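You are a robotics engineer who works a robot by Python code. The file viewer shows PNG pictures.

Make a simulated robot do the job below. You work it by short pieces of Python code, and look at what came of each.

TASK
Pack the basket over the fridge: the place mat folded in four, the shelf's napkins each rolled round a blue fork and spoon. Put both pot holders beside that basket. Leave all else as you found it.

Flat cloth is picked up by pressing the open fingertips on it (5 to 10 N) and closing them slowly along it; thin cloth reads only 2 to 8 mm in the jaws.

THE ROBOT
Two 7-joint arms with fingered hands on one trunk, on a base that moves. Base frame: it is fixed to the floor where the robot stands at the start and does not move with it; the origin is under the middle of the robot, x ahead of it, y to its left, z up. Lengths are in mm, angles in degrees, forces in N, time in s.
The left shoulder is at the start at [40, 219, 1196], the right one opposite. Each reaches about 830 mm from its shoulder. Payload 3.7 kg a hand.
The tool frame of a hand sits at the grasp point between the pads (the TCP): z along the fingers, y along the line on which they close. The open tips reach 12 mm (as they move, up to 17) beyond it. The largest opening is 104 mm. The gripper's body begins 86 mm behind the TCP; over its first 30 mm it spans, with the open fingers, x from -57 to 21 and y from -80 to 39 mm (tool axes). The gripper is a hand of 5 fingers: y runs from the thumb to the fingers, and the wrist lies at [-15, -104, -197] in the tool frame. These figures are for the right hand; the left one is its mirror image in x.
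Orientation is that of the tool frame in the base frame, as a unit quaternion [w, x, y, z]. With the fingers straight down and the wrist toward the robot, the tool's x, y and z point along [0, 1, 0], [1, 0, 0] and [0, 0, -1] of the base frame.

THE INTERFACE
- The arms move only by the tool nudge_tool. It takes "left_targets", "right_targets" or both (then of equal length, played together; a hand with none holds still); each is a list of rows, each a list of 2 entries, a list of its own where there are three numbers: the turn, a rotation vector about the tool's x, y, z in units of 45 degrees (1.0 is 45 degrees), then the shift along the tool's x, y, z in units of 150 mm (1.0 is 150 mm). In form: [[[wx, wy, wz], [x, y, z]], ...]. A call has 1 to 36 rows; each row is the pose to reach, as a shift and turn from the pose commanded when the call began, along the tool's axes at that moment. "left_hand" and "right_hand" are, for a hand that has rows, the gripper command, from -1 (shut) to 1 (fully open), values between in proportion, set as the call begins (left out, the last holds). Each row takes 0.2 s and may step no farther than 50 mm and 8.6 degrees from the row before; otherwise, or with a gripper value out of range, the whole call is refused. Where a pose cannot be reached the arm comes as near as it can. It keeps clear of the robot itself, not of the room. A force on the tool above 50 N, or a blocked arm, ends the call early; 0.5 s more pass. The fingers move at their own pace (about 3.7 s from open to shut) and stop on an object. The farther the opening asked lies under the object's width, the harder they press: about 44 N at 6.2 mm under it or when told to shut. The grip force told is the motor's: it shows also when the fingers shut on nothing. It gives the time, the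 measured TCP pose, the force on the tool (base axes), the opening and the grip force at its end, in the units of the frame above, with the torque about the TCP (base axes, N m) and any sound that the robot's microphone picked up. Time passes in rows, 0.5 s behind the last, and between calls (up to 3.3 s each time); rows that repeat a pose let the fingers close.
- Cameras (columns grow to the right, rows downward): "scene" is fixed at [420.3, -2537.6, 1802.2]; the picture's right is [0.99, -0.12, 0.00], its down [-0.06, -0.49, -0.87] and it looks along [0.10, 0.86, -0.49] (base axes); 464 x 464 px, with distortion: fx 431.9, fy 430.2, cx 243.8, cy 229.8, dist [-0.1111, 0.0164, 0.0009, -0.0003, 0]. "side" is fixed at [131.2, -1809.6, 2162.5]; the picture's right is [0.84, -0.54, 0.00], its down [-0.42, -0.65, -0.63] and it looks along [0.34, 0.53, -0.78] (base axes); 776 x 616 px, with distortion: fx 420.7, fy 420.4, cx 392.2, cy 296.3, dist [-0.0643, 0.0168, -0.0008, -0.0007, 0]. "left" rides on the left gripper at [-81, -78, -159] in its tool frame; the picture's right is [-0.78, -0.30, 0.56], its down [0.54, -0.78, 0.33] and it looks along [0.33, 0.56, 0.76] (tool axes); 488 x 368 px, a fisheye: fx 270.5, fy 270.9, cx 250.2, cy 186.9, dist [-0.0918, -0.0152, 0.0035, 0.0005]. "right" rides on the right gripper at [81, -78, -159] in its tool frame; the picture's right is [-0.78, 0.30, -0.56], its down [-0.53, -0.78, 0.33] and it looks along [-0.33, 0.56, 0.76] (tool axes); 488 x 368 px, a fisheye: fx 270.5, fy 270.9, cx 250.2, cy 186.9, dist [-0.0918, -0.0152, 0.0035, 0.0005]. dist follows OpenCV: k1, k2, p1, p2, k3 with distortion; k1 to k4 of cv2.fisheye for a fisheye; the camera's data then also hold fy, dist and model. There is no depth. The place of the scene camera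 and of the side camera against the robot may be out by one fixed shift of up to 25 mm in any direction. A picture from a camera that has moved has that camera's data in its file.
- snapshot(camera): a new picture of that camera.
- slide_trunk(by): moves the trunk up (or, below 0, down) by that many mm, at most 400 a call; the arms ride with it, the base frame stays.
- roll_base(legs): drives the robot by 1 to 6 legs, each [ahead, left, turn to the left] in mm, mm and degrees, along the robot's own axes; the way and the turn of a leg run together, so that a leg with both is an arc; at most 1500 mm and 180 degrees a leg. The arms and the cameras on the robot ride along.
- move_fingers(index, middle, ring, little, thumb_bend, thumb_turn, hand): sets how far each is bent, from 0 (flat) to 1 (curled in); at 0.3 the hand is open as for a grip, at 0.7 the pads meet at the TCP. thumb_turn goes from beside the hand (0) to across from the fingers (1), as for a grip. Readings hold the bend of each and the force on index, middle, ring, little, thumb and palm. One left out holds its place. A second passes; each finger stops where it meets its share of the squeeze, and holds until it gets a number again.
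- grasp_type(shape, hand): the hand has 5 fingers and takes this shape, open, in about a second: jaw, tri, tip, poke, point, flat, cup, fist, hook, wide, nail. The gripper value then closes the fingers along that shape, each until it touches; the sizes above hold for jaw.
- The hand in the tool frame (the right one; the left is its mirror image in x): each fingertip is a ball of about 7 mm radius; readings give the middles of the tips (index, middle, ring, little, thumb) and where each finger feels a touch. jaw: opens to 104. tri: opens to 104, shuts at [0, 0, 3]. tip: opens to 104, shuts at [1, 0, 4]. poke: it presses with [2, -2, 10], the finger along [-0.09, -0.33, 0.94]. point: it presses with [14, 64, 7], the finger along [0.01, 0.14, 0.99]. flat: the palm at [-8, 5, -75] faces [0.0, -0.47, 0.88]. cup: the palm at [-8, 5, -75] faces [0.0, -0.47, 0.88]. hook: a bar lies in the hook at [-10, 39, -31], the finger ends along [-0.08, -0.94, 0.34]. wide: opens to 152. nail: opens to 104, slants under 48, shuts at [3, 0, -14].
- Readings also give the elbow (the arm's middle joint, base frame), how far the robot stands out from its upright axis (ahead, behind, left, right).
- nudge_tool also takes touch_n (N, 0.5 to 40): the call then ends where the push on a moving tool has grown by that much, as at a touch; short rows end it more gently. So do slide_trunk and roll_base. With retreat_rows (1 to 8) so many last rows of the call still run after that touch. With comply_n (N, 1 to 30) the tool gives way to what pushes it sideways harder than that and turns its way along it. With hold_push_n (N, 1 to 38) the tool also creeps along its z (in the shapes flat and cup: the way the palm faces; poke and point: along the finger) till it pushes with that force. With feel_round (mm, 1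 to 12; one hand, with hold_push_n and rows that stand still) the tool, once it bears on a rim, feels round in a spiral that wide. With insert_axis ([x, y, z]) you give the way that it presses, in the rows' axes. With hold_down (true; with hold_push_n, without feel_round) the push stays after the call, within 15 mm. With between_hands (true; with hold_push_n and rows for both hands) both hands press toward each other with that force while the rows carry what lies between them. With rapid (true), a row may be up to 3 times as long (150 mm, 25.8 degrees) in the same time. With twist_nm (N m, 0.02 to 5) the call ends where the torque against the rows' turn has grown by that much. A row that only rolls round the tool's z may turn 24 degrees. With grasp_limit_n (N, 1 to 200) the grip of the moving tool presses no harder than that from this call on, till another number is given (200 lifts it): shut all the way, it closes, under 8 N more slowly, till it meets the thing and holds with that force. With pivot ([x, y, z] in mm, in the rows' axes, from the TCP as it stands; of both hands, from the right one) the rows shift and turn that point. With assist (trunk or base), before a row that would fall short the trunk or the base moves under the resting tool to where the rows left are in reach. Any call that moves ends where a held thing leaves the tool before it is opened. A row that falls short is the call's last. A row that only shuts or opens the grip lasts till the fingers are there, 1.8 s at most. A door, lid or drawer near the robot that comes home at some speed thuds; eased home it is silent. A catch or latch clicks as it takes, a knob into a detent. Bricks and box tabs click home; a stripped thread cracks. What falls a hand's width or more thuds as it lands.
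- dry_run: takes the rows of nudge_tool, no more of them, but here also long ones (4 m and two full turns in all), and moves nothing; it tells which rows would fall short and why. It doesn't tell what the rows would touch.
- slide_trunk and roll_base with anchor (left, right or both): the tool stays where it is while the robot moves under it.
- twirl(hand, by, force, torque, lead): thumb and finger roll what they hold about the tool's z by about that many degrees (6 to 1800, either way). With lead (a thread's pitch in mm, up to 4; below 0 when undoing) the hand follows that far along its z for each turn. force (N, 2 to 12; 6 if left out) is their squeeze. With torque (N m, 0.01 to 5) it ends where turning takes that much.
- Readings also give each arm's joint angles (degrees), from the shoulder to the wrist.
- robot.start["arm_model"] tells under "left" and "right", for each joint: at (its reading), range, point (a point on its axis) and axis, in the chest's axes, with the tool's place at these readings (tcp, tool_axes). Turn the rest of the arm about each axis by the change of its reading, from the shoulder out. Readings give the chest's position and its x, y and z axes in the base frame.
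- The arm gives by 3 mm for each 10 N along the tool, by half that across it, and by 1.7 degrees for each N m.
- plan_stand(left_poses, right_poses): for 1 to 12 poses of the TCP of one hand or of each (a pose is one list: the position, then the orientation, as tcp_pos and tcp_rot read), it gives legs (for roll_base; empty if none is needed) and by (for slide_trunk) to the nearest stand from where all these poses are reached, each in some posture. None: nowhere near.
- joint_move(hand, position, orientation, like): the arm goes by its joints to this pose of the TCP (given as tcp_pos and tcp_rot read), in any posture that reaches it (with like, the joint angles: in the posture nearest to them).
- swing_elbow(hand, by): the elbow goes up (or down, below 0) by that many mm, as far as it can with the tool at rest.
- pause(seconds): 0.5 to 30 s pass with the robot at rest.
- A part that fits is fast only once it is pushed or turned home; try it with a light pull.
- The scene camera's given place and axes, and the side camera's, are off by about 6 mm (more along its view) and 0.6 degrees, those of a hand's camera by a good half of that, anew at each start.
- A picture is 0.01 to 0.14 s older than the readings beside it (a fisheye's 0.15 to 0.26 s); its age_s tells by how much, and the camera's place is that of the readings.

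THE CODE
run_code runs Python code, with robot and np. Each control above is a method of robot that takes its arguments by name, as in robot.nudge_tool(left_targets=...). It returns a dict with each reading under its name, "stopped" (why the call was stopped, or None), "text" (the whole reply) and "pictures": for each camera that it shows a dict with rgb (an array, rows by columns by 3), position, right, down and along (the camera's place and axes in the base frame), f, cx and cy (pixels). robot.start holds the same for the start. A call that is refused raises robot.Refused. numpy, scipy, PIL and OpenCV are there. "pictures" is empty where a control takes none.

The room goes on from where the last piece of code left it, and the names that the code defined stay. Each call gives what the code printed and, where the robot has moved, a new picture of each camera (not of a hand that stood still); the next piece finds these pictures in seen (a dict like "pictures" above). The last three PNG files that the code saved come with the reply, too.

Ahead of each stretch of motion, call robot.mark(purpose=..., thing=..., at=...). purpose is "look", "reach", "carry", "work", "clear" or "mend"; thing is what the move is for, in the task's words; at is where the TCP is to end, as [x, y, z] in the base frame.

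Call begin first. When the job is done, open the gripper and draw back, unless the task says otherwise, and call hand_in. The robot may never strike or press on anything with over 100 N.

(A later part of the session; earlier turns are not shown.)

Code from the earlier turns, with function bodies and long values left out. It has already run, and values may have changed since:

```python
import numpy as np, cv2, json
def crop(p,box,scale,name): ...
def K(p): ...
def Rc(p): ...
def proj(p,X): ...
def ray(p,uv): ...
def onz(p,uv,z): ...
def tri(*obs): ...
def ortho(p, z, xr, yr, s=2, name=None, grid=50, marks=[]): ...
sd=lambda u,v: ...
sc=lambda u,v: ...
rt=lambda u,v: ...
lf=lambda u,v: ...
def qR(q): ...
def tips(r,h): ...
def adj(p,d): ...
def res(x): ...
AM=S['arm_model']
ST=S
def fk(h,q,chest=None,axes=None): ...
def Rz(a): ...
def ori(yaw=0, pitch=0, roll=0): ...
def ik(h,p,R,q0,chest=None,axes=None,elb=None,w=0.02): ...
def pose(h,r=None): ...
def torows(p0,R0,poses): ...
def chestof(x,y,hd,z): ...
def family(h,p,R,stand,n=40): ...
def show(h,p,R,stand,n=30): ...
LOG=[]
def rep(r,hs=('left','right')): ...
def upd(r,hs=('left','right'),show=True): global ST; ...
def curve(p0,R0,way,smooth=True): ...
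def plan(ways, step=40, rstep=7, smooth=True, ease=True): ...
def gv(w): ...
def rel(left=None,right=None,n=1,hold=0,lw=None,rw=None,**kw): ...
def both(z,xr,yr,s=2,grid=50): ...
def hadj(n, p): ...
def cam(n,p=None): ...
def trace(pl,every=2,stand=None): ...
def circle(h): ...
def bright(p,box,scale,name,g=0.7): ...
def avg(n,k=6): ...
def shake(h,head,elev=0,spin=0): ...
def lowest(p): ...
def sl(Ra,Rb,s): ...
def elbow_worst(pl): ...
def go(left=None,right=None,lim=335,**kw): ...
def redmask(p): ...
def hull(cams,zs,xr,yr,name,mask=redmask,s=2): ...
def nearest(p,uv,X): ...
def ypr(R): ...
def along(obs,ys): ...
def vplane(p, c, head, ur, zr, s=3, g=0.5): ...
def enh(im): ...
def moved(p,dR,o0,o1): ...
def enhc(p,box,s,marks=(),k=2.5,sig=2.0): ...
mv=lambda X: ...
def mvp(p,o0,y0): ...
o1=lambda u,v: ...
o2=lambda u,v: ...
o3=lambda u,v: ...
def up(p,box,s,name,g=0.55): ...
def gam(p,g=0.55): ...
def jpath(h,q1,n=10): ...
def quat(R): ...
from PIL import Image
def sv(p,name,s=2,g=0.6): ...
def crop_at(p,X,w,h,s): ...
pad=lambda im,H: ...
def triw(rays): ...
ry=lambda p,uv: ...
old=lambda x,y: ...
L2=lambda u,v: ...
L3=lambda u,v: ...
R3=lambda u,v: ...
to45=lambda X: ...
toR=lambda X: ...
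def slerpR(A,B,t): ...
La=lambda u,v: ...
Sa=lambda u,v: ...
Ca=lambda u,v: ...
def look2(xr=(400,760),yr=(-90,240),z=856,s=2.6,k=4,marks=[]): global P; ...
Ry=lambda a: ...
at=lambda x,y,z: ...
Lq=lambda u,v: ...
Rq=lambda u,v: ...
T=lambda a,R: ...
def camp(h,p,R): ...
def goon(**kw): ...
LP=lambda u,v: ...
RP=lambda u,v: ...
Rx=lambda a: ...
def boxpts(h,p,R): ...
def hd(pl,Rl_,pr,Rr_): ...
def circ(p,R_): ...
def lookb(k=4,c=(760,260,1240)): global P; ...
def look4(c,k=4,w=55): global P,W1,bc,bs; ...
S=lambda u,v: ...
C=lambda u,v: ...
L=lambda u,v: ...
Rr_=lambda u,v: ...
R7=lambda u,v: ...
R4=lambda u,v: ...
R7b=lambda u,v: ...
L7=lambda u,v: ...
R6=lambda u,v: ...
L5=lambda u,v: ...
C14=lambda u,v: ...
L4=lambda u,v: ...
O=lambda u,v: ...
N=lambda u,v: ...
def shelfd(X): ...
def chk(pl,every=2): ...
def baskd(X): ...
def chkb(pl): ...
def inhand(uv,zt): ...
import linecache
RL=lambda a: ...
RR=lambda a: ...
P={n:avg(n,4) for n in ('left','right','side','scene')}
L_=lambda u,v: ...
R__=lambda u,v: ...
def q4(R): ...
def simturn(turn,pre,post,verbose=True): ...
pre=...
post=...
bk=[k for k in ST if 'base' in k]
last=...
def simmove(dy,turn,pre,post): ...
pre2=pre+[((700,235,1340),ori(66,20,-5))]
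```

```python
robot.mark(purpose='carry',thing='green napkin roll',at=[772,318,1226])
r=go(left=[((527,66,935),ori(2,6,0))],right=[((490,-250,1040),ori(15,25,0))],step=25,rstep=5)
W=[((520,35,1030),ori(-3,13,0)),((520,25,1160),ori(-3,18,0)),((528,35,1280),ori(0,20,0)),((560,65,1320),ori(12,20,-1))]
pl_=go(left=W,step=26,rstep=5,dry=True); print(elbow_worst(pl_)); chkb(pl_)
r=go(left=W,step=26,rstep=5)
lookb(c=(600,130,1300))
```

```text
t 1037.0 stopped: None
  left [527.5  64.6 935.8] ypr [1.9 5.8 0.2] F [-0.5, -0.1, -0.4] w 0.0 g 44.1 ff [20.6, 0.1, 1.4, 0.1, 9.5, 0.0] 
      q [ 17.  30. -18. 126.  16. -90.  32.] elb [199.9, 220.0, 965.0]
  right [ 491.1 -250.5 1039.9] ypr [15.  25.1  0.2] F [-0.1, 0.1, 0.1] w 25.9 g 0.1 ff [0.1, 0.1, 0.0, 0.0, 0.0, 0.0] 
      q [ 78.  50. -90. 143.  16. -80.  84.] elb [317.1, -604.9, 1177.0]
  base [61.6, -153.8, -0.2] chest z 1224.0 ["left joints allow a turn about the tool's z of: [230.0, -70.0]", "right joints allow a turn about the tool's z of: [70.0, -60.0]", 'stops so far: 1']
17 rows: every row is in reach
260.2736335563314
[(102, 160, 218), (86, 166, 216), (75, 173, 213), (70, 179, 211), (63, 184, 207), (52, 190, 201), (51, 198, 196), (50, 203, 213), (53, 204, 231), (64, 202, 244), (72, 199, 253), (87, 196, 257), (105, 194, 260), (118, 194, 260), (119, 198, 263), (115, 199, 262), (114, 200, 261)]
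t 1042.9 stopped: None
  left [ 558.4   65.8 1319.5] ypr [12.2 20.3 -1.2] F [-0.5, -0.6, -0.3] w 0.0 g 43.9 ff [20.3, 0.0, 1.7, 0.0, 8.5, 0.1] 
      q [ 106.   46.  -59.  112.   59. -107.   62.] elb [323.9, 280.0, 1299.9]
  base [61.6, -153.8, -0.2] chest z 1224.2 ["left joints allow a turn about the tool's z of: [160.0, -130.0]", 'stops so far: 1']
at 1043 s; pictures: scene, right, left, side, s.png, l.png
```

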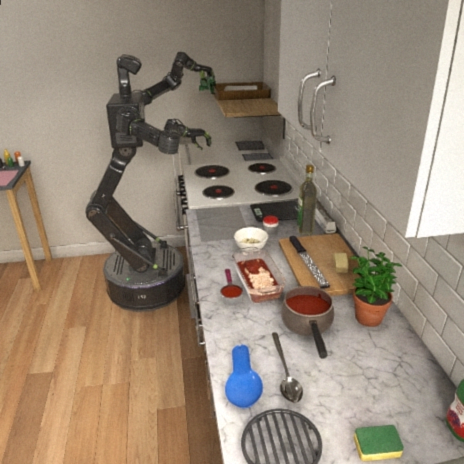

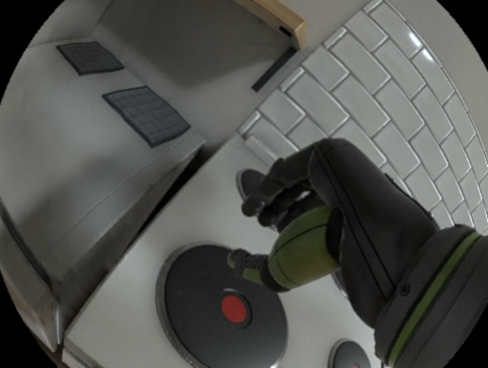

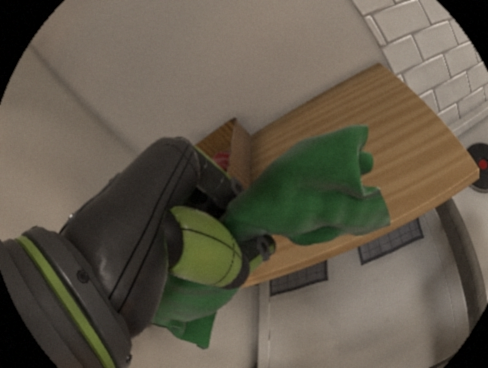

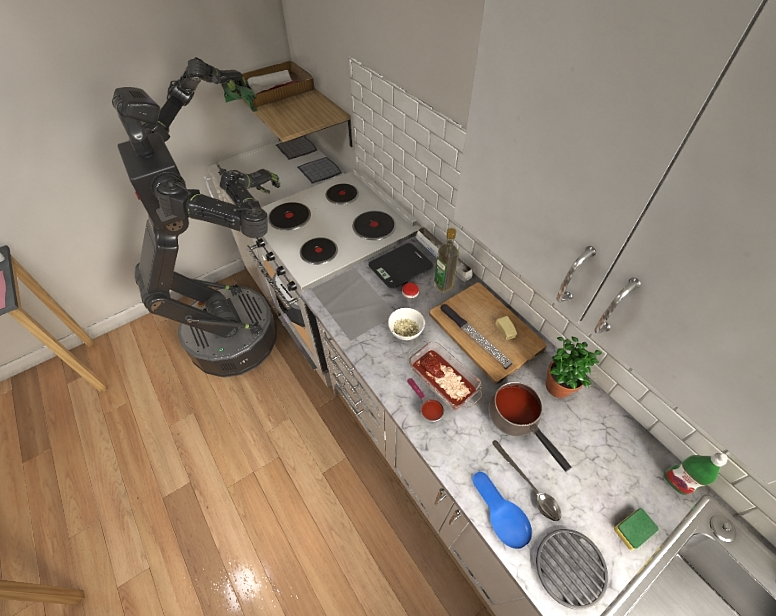

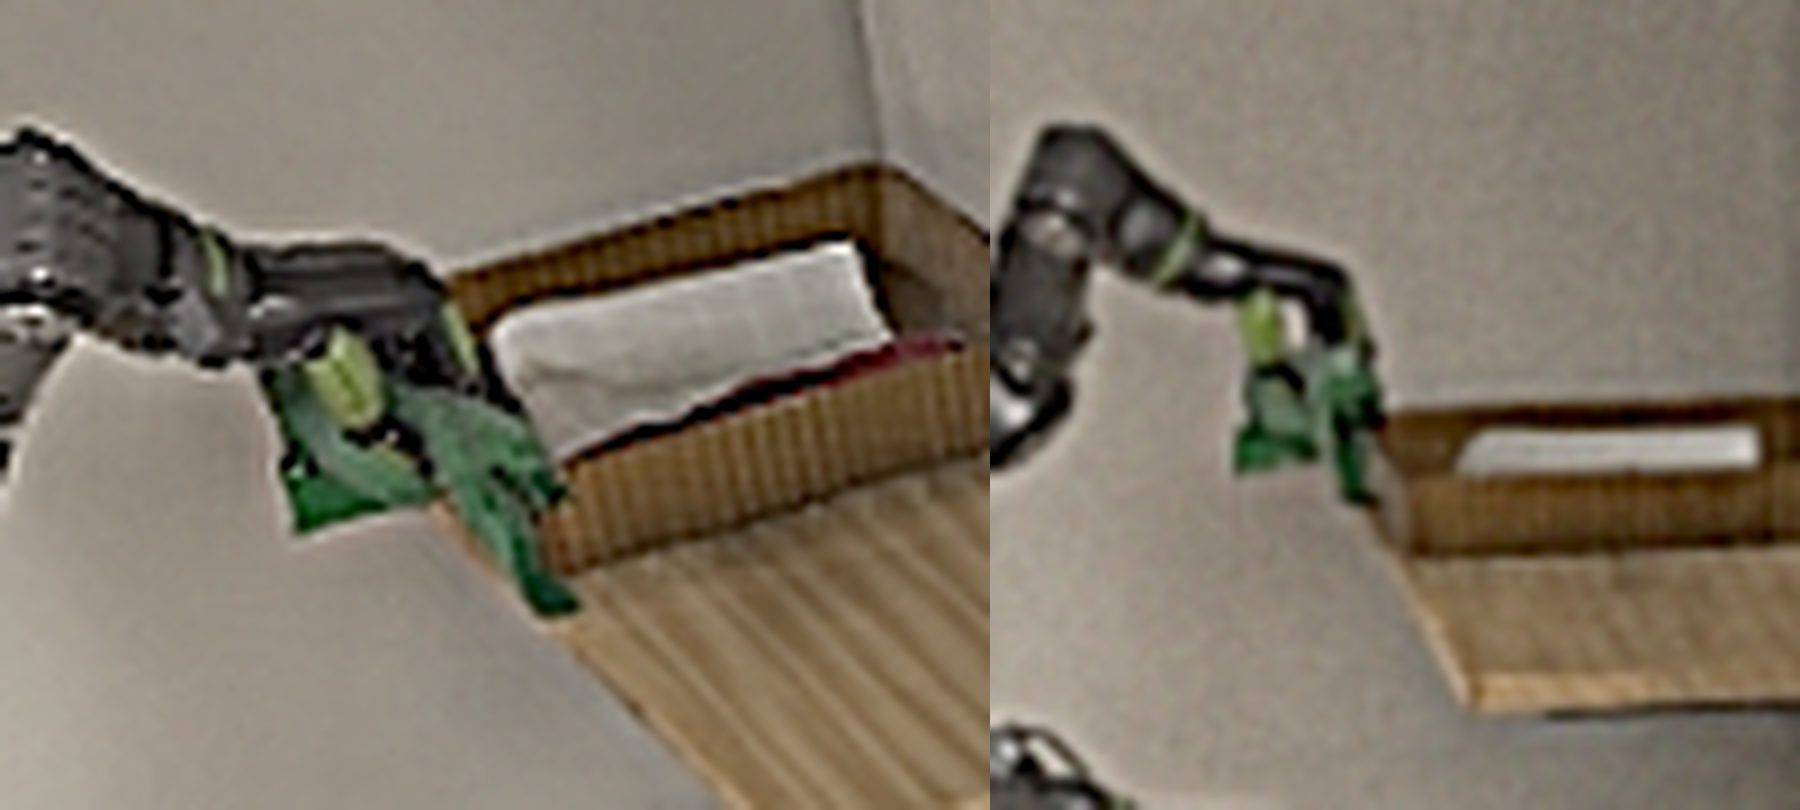

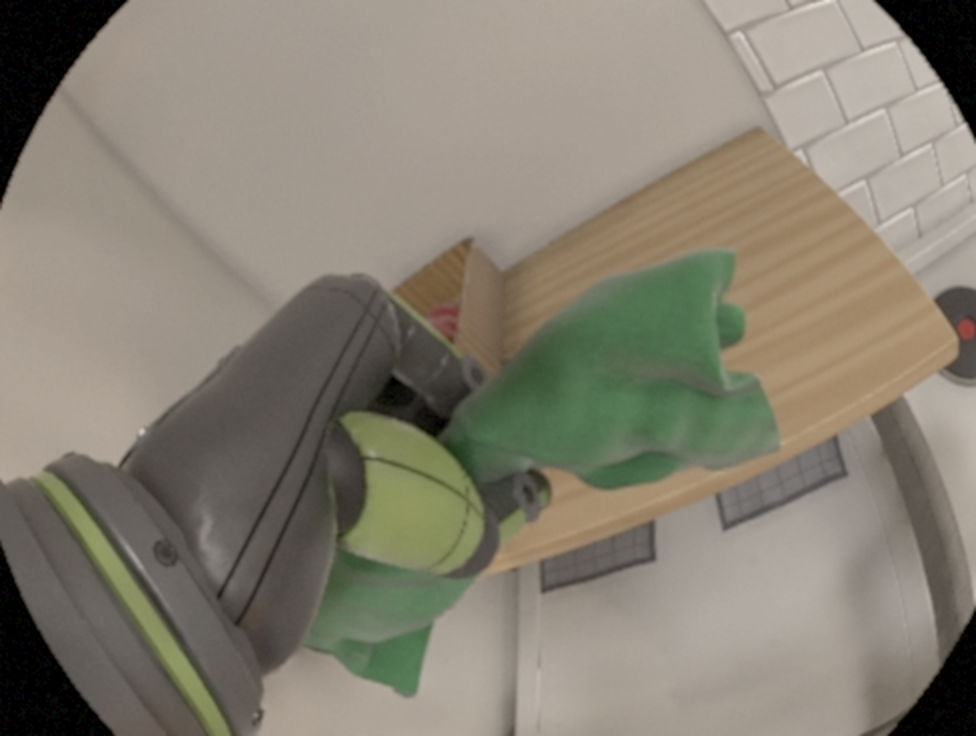

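```python
bs=crop_at(P['side'],(600,130,1300),55,45,8); bc=crop_at(P['scene'],(600,130,1300),45,45,8)
S_=lambda u,v:(P['side'],(bs[0]+u/9-.5,bs[1]+v/9-.5)); C_=lambda u,v:(P['scene'],(bc[0]+(u-990)/9-.5,bc[1]+v/9-.5))
p0,R0=pose('left'); FL=[]
for nm,obs in (('head flap',(S_(300,532),C_(1238,472),L_(412,693))),('handle flap',(S_(560,612),C_(1358,502),L_(777,448))),('handle end',(S_(545,470),C_(1350,385),L_(738,320)))):
    X,e=tri(*obs); print(nm,X,e,(R0.T@(X-p0)).round()); FL.append(R0.T@(X-p0))
FL.append(np.array([150,-22,-22.]))
W=[((630,135,1342),ori(36,20,-2)),((700,235,1345),ori(66,20,-5))]
pl_=go(left=W,step=24,rstep=6,dry=True); print(elbow_worst(pl_))
for p_,R_ in pl_['left'][::2]+[(np.array(a,float),b) for a,b in post[1:]]: print(p_.round(),[(p_+R_@f).round().tolist() for f in FL])
```

```text
head flap [ 490.4  164.5 1257.5] [1.3, 0.8, 0.7] [112. -64.  40.]
handle flap [ 561.4  -24.2 1273.6] [2.2, 1.5, 0.9] [-88. -31.  39.]
handle end [ 562.1  -31.1 1345.1] [8.8, 6.6, 4.7] [-96.  -7. -28.]
11 rows: every row is in reach
273.7749740279627
[ 567.   73. 1323.] [[494.0, 168.0, 1261.0], [574.0, -17.0, 1277.0], [575.0, -24.0, 1349.0], [502.0, 211.0, 1333.0]]
[ 599.  102. 1335.] [[510.0, 182.0, 1272.0], [622.0, 14.0, 1290.0], [624.0, 8.0, 1362.0], [510.0, 226.0, 1344.0]]
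[ 629.  134. 1342.] [[527.0, 196.0, 1279.0], [669.0, 52.0, 1297.0], [672.0, 47.0, 1369.0], [519.0, 240.0, 1350.0]]
[ 657.  169. 1344.] [[546.0, 209.0, 1278.0], [712.0, 96.0, 1301.0], [715.0, 93.0, 1373.0], [528.0, 251.0, 1349.0]]
[ 683.  206. 1345.] [[567.0, 223.0, 1277.0], [751.0, 144.0, 1304.0], [754.0, 142.0, 1375.0], [540.0, 262.0, 1347.0]]
[ 700.  235. 1345.] [[584.0, 235.0, 1276.0], [777.0, 183.0, 1305.0], [779.0, 182.0, 1377.0], [551.0, 270.0, 1345.0]]
[ 765.  365. 1305.] [[654.0, 326.0, 1240.0], [854.0, 343.0, 1262.0], [858.0, 342.0, 1334.0], [613.0, 347.0, 1310.0]]
[ 772.  385. 1262.] [[661.0, 342.0, 1199.0], [861.0, 366.0, 1218.0], [867.0, 366.0, 1289.0], [621.0, 362.0, 1270.0]]
[ 772.  355. 1240.] [[660.0, 304.0, 1184.0], [860.0, 330.0, 1198.0], [867.0, 339.0, 1269.0], [621.0, 334.0, 1252.0]]
[ 772.  318. 1226.] [[660.0, 258.0, 1182.0], [860.0, 284.0, 1190.0], [867.0, 308.0, 1257.0], [621.0, 301.0, 1243.0]]
at 1043 s; pictures: scene, side
```

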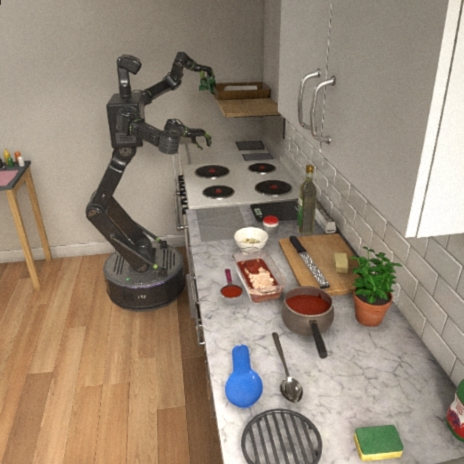

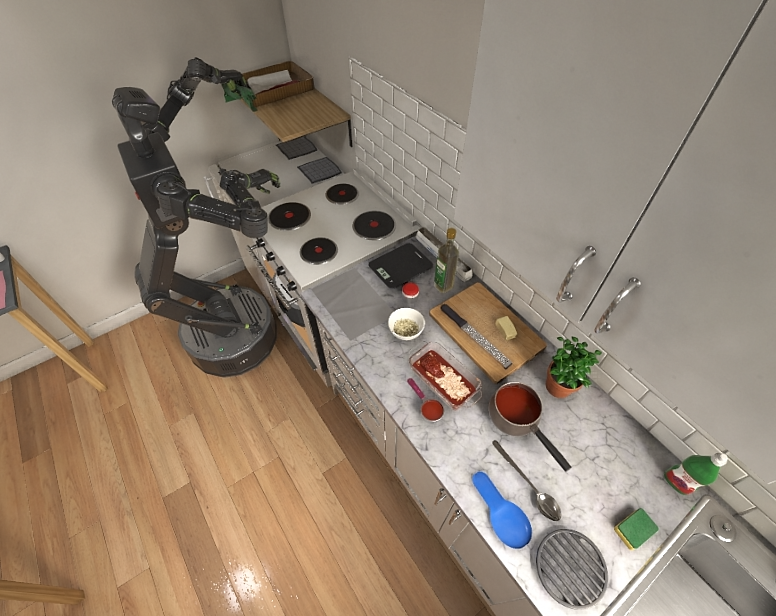

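```python
r=go(left=W,step=24,rstep=6)
r=upd(robot.roll_base(legs=[[0,72,0],[0,0,-26]],anchor='left'))
_,_,pts0=ik('left',*pose('left'),np.array(ST['left_joint angles'])); print(pts0[1].round())
lookb()
a=ortho(gam(P['left'],0.7),1215,(560,960),(140,460),2.4,grid=20); Image.fromarray(enh(a)).save('o.png')
```

```text
t 1046.5 stopped: None
  left [ 699.4  237.  1344. ] ypr [67.9 19.9 -5.2] F [-0.4, -0.5, -0.2] w 0.0 g 44.1 ff [19.2, 0.0, 1.7, 0.0, 9.1, 0.0] 
      q [ 115.   27.  -83.   51.   36. -105.   71.] elb [364.9, 193.1, 1352.1]
  base [61.6, -153.8, -0.2] chest z 1225.0 ["left joints allow a turn about the tool's z of: [100.0, -20.0]", 'stops so far: 1']
t 1052.4 stopped: None
  left [ 700.7  233.6 1343.9] ypr [67.3 19.5 -5.1] F [-0.7, -0.4, -0.3] w 0.0 g 43.7 ff [19.2, 0.0, 1.7, 0.1, 8.9, 0.1] 
      q [ 151.   56. -128.   81.   56. -115.   88.] elb [401.0, 276.9, 1386.2]
  right [ 404.6 -357.7 1040. ] ypr [-11.2  25.1   0.2] F [-0.3, 0.0, 0.1] w 25.9 g 0.0 ff [0.0, 0.1, 0.0, 0.0, 0.0, 0.1] 
      q [ 77.  50. -90. 143.  16. -80.  84.] elb [91.9, -600.1, 1177.0]
  base [60.3, -84.5, -26.3] chest z 1224.7 ['stops so far: 1']
[ 196.   96. 1225.]
at 1053 s; pictures: scene, right, left, side, s.png, l.png, o.png
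```

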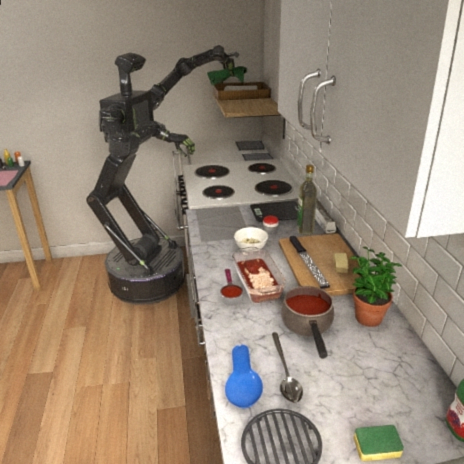

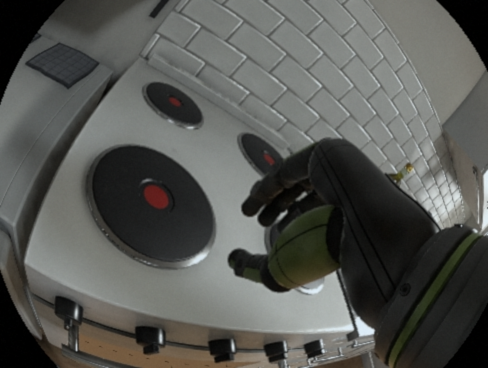

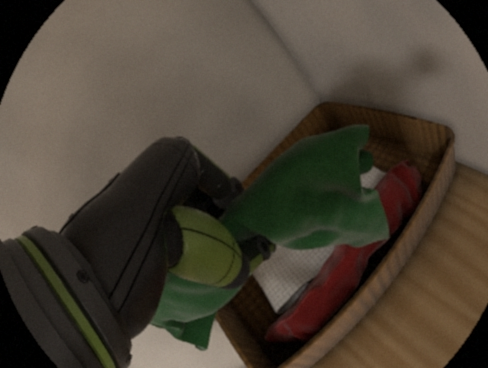

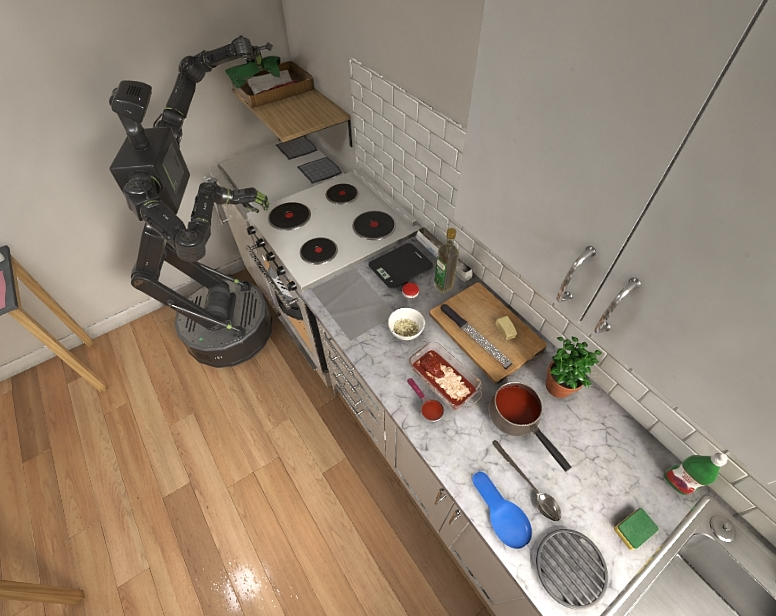

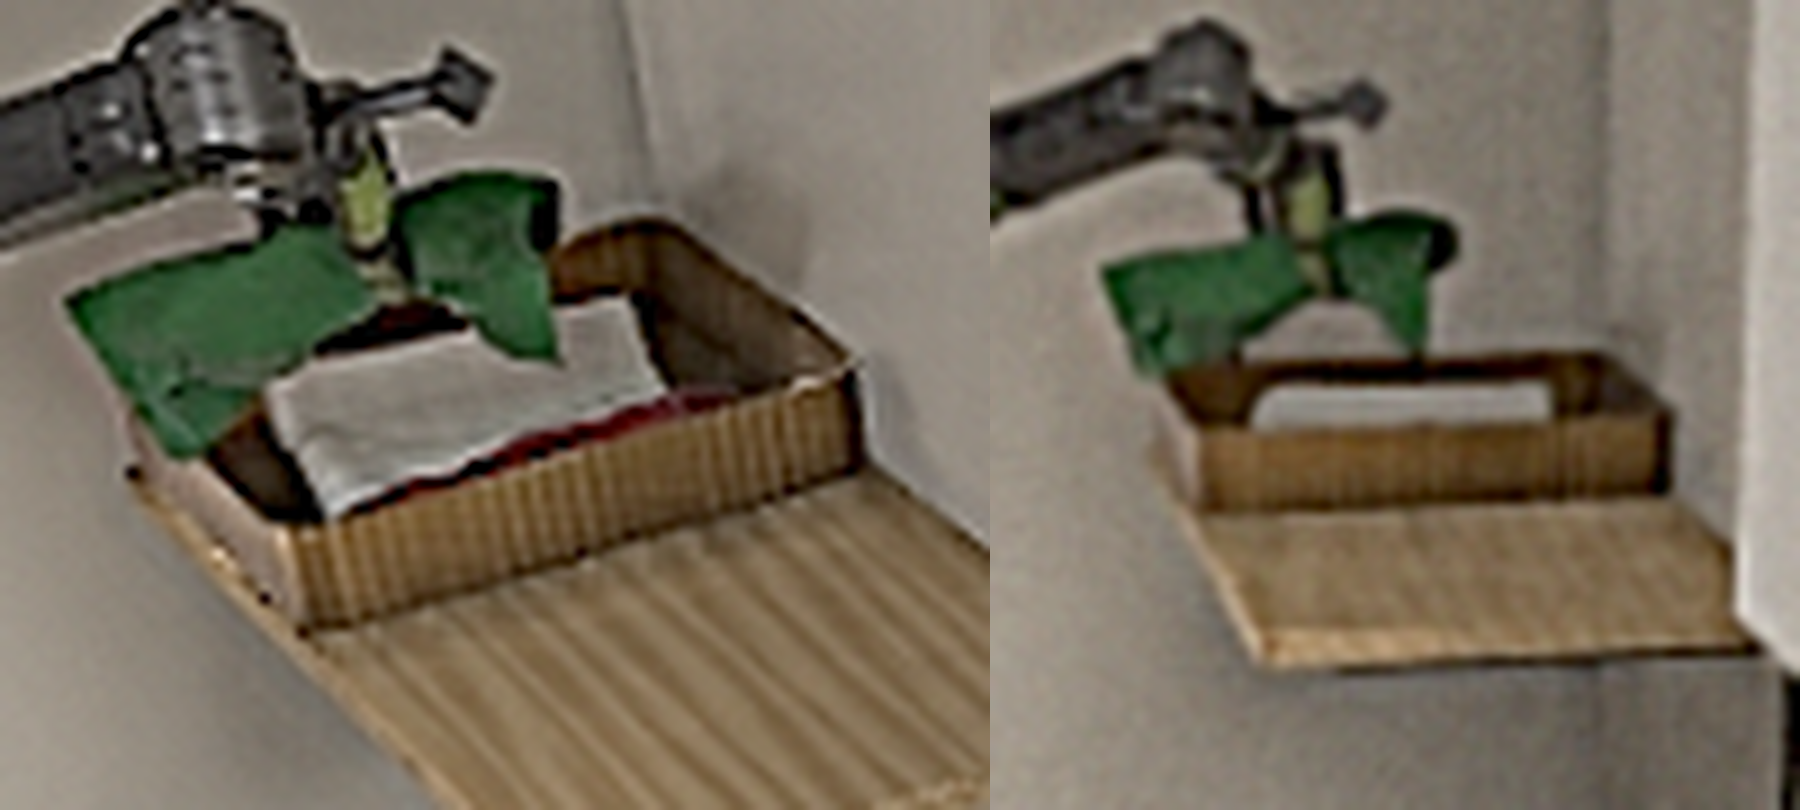

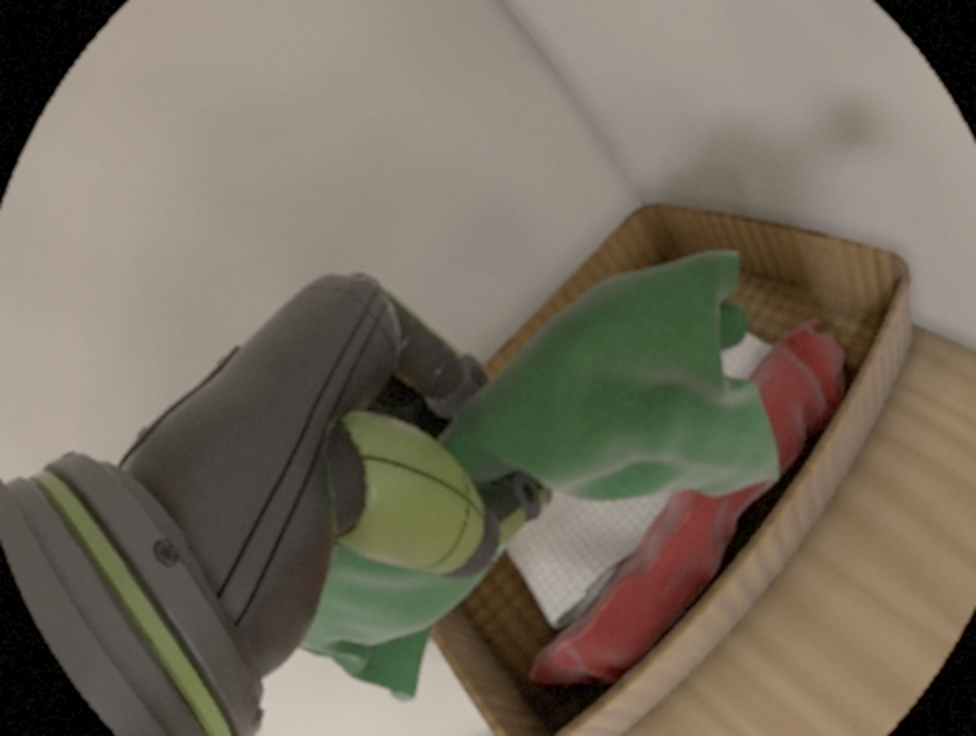

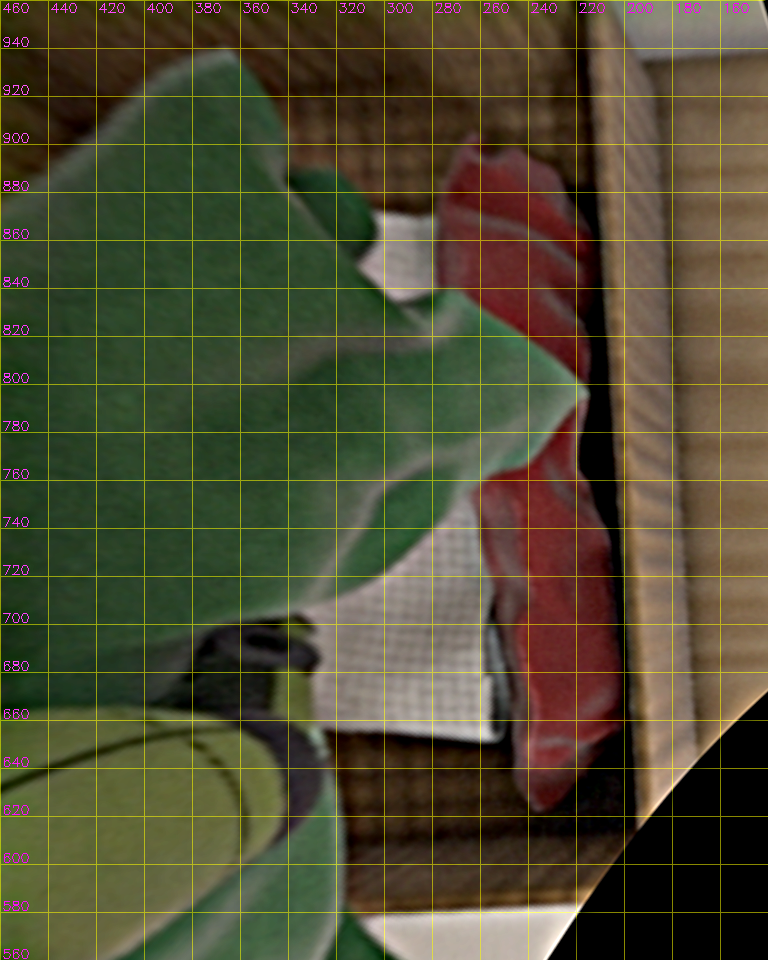

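```python
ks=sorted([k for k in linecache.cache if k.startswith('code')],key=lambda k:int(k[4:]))
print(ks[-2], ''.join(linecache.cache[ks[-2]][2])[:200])
print(pose('left')[0],ypr(pose('left')[1]),ST['robot x, y, heading'], np.round(cam('left')['position']), np.round(P['left']['position']))
bs=crop_at(P['side'],(760,260,1240),55,45,8); bc=crop_at(P['scene'],(760,260,1240),45,45,8)
p0,R0=pose('left'); FL=[]
for nm,obs in (('head flap',(S_(180,457),C_(1148,378),L_(410,695))),('handle flap',(S_(560,362),C_(1420,355),L_(778,470))),('handle end',(S_(555,180),C_(1450,225),L_(738,254))),('head end',(S_(66,300),C_(1100,264)))):
    X,e=tri(*obs); print(nm,X,e,(R0.T@(X-p0)).round()); FL.append(R0.T@(X-p0))
W=[((748,330,1338),ori(82,22,-3)),((774,392,1312),ori(88,24,-2)),((776,388,1284),ori(88,24,-1))]
W2=[((776,368,1260),ori(88,22,-1)),((776,345,1245),ori(88,14,-1)),((776,322,1234),ori(88,4,-1))]
pl_=go(left=W+W2,step=20,rstep=6,dry=True); print(elbow_worst(pl_),[circ(*x) for x in pl_['left']])
for p_,R_ in [(np.array(a,float),b) for a,b in W+W2]: print(p_.round(),[(p_+R_@f).round().tolist() for f in FL])
```

```text
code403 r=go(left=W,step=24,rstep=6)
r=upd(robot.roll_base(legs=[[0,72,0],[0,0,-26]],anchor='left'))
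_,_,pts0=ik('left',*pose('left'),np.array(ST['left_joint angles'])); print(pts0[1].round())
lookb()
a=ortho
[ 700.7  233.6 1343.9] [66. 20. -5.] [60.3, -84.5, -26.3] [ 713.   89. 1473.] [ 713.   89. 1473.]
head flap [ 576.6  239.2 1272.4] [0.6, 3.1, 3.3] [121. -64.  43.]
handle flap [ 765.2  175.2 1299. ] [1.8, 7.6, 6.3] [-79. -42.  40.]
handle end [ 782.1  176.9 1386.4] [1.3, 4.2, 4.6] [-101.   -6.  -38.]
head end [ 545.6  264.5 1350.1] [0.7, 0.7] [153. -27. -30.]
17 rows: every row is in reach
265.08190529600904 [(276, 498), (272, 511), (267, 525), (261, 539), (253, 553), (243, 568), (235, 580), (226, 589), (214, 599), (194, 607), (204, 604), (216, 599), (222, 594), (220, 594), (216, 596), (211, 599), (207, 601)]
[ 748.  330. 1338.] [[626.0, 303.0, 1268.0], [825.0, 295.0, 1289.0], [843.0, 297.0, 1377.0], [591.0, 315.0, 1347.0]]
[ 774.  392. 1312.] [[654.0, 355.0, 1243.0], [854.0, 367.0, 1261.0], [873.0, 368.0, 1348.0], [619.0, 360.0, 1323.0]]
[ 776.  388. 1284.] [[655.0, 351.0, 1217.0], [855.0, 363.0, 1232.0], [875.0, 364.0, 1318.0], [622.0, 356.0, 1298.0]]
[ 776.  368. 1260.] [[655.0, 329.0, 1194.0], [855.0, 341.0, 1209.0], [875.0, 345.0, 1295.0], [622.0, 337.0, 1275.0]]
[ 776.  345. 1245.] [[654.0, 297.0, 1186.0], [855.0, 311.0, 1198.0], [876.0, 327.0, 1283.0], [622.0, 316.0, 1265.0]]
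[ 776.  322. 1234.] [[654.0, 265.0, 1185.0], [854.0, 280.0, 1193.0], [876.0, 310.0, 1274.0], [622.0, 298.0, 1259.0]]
at 1053 s; pictures: scene, side
```

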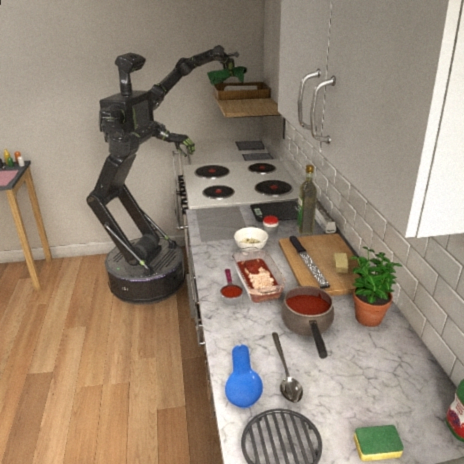

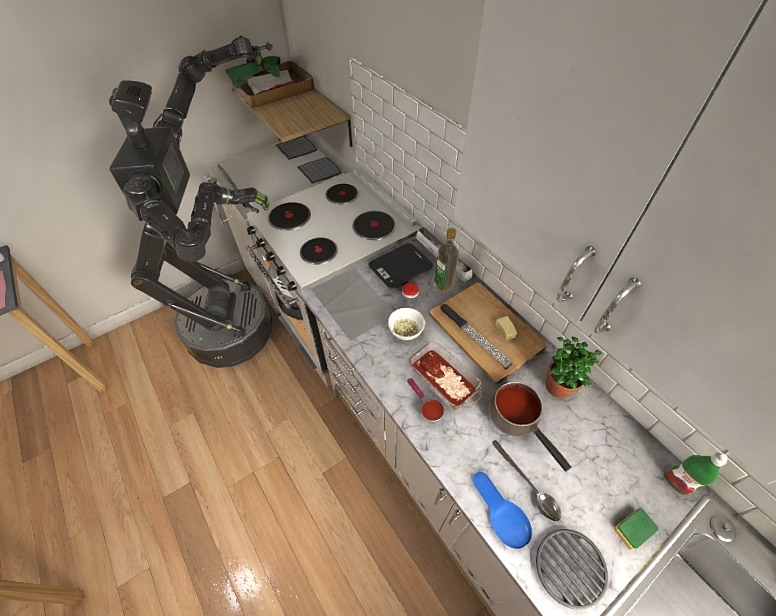

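```python
robot.mark(purpose='carry',thing='green napkin roll',at=[776,322,1228])
W=[((748,330,1338),ori(82,22,-3)),((773,390,1312),ori(88,24,-3)),((776,388,1282),ori(88,24,-2))]
r=go(left=W,step=18,rstep=6)
lookb(c=(760,320,1250))
```

```text
t 1056.4 stopped: None
  left [ 775.8  386.7 1283.5] ypr [89.1 24.2 -2.5] F [-0.6, -0.3, -0.1] w 0.0 g 44.3 ff [18.6, 0.0, 1.4, 0.0, 9.1, 0.0] 
      q [ 126.   49. -127.   34.   47.  -99.   81.] elb [463.2, 220.0, 1343.9]
  base [60.3, -84.5, -26.3] chest z 1224.8 ["left joints allow a turn about the tool's z of: [110.0, 0.0]", 'stops so far: 1']
at 1056 s; pictures: scene, left, side, s.png, l.png
```

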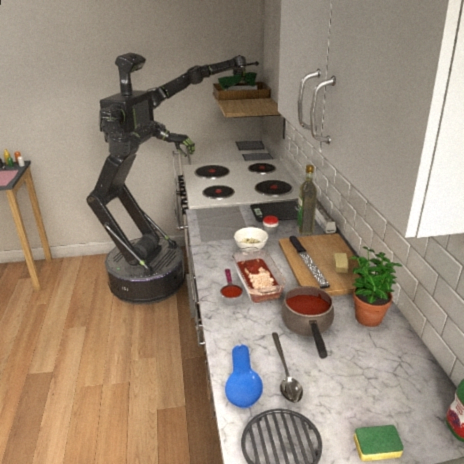

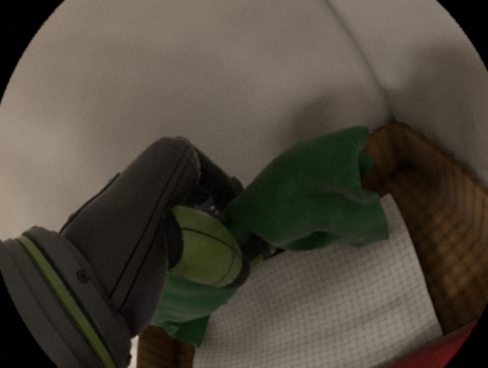

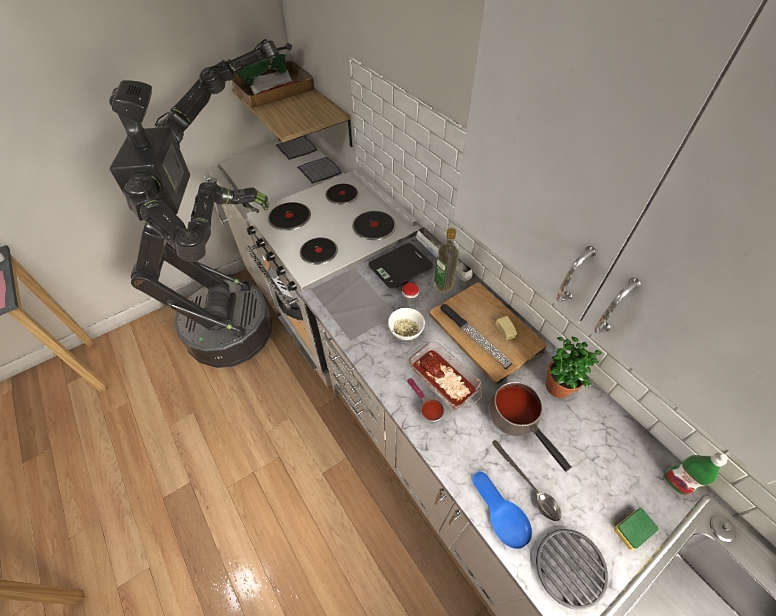

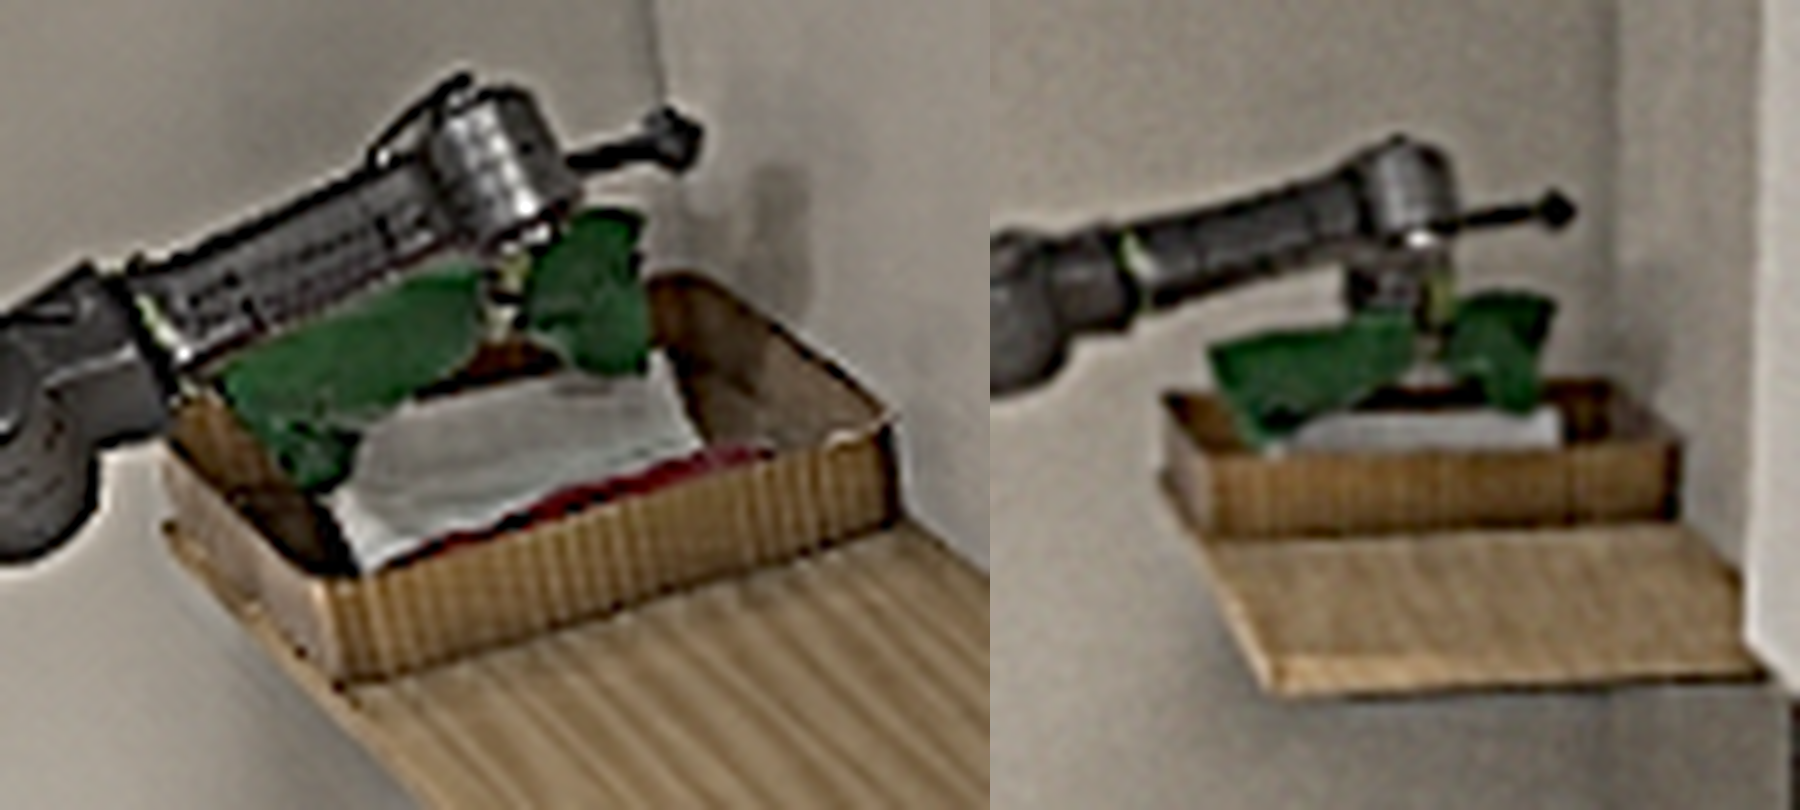

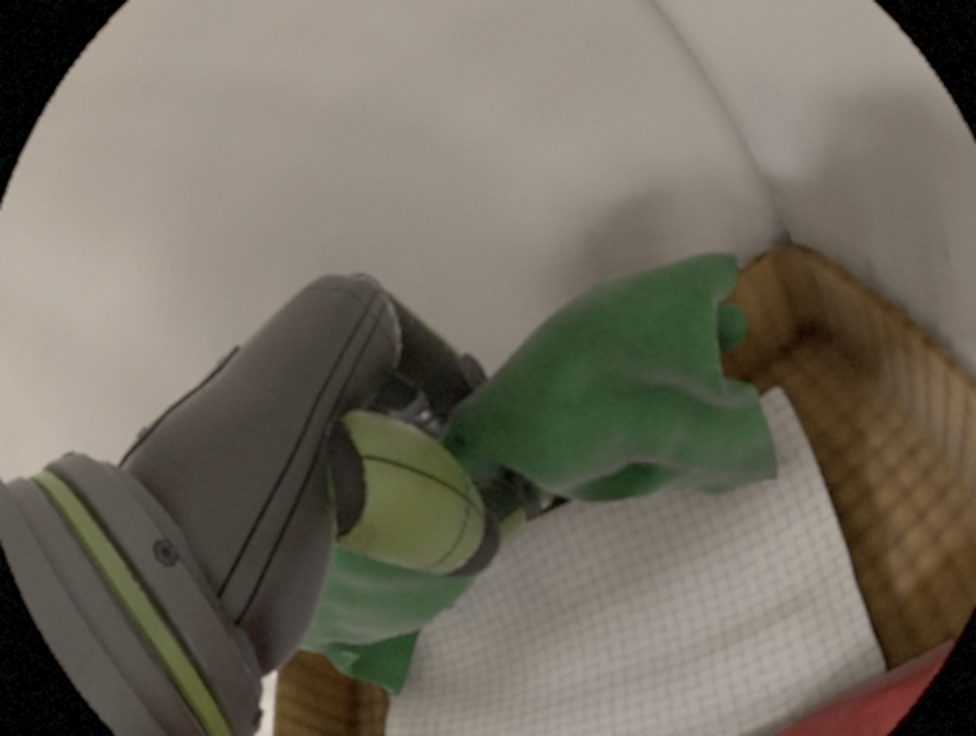

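```python
W2=[((776,372,1262),ori(88,22,-2)),((776,348,1246),ori(88,14,-2)),((776,326,1236),ori(88,5,-2))]
r=go(left=W2,step=10,rstep=4,touch_n=4)
lookb(c=(760,320,1250))
```

```text
t 1060.1 stopped: None
  left [ 775.6  325.6 1235.3] ypr [88.1  4.8 -1.6] F [-0.6, 0.2, 0.0] w 0.0 g 44.1 ff [18.5, 0.0, 1.5, 0.1, 8.1, 0.0] 
      q [ 122.   49. -116.   32.   58. -104.   83.] elb [468.0, 215.8, 1335.9]
  base [60.3, -84.5, -26.3] chest z 1224.8 ["left joints allow a turn about the tool's z of: [120.0, 0.0]", 'stops so far: 1']
at 1060 s; pictures: scene, left, side, s.png, l.png
```

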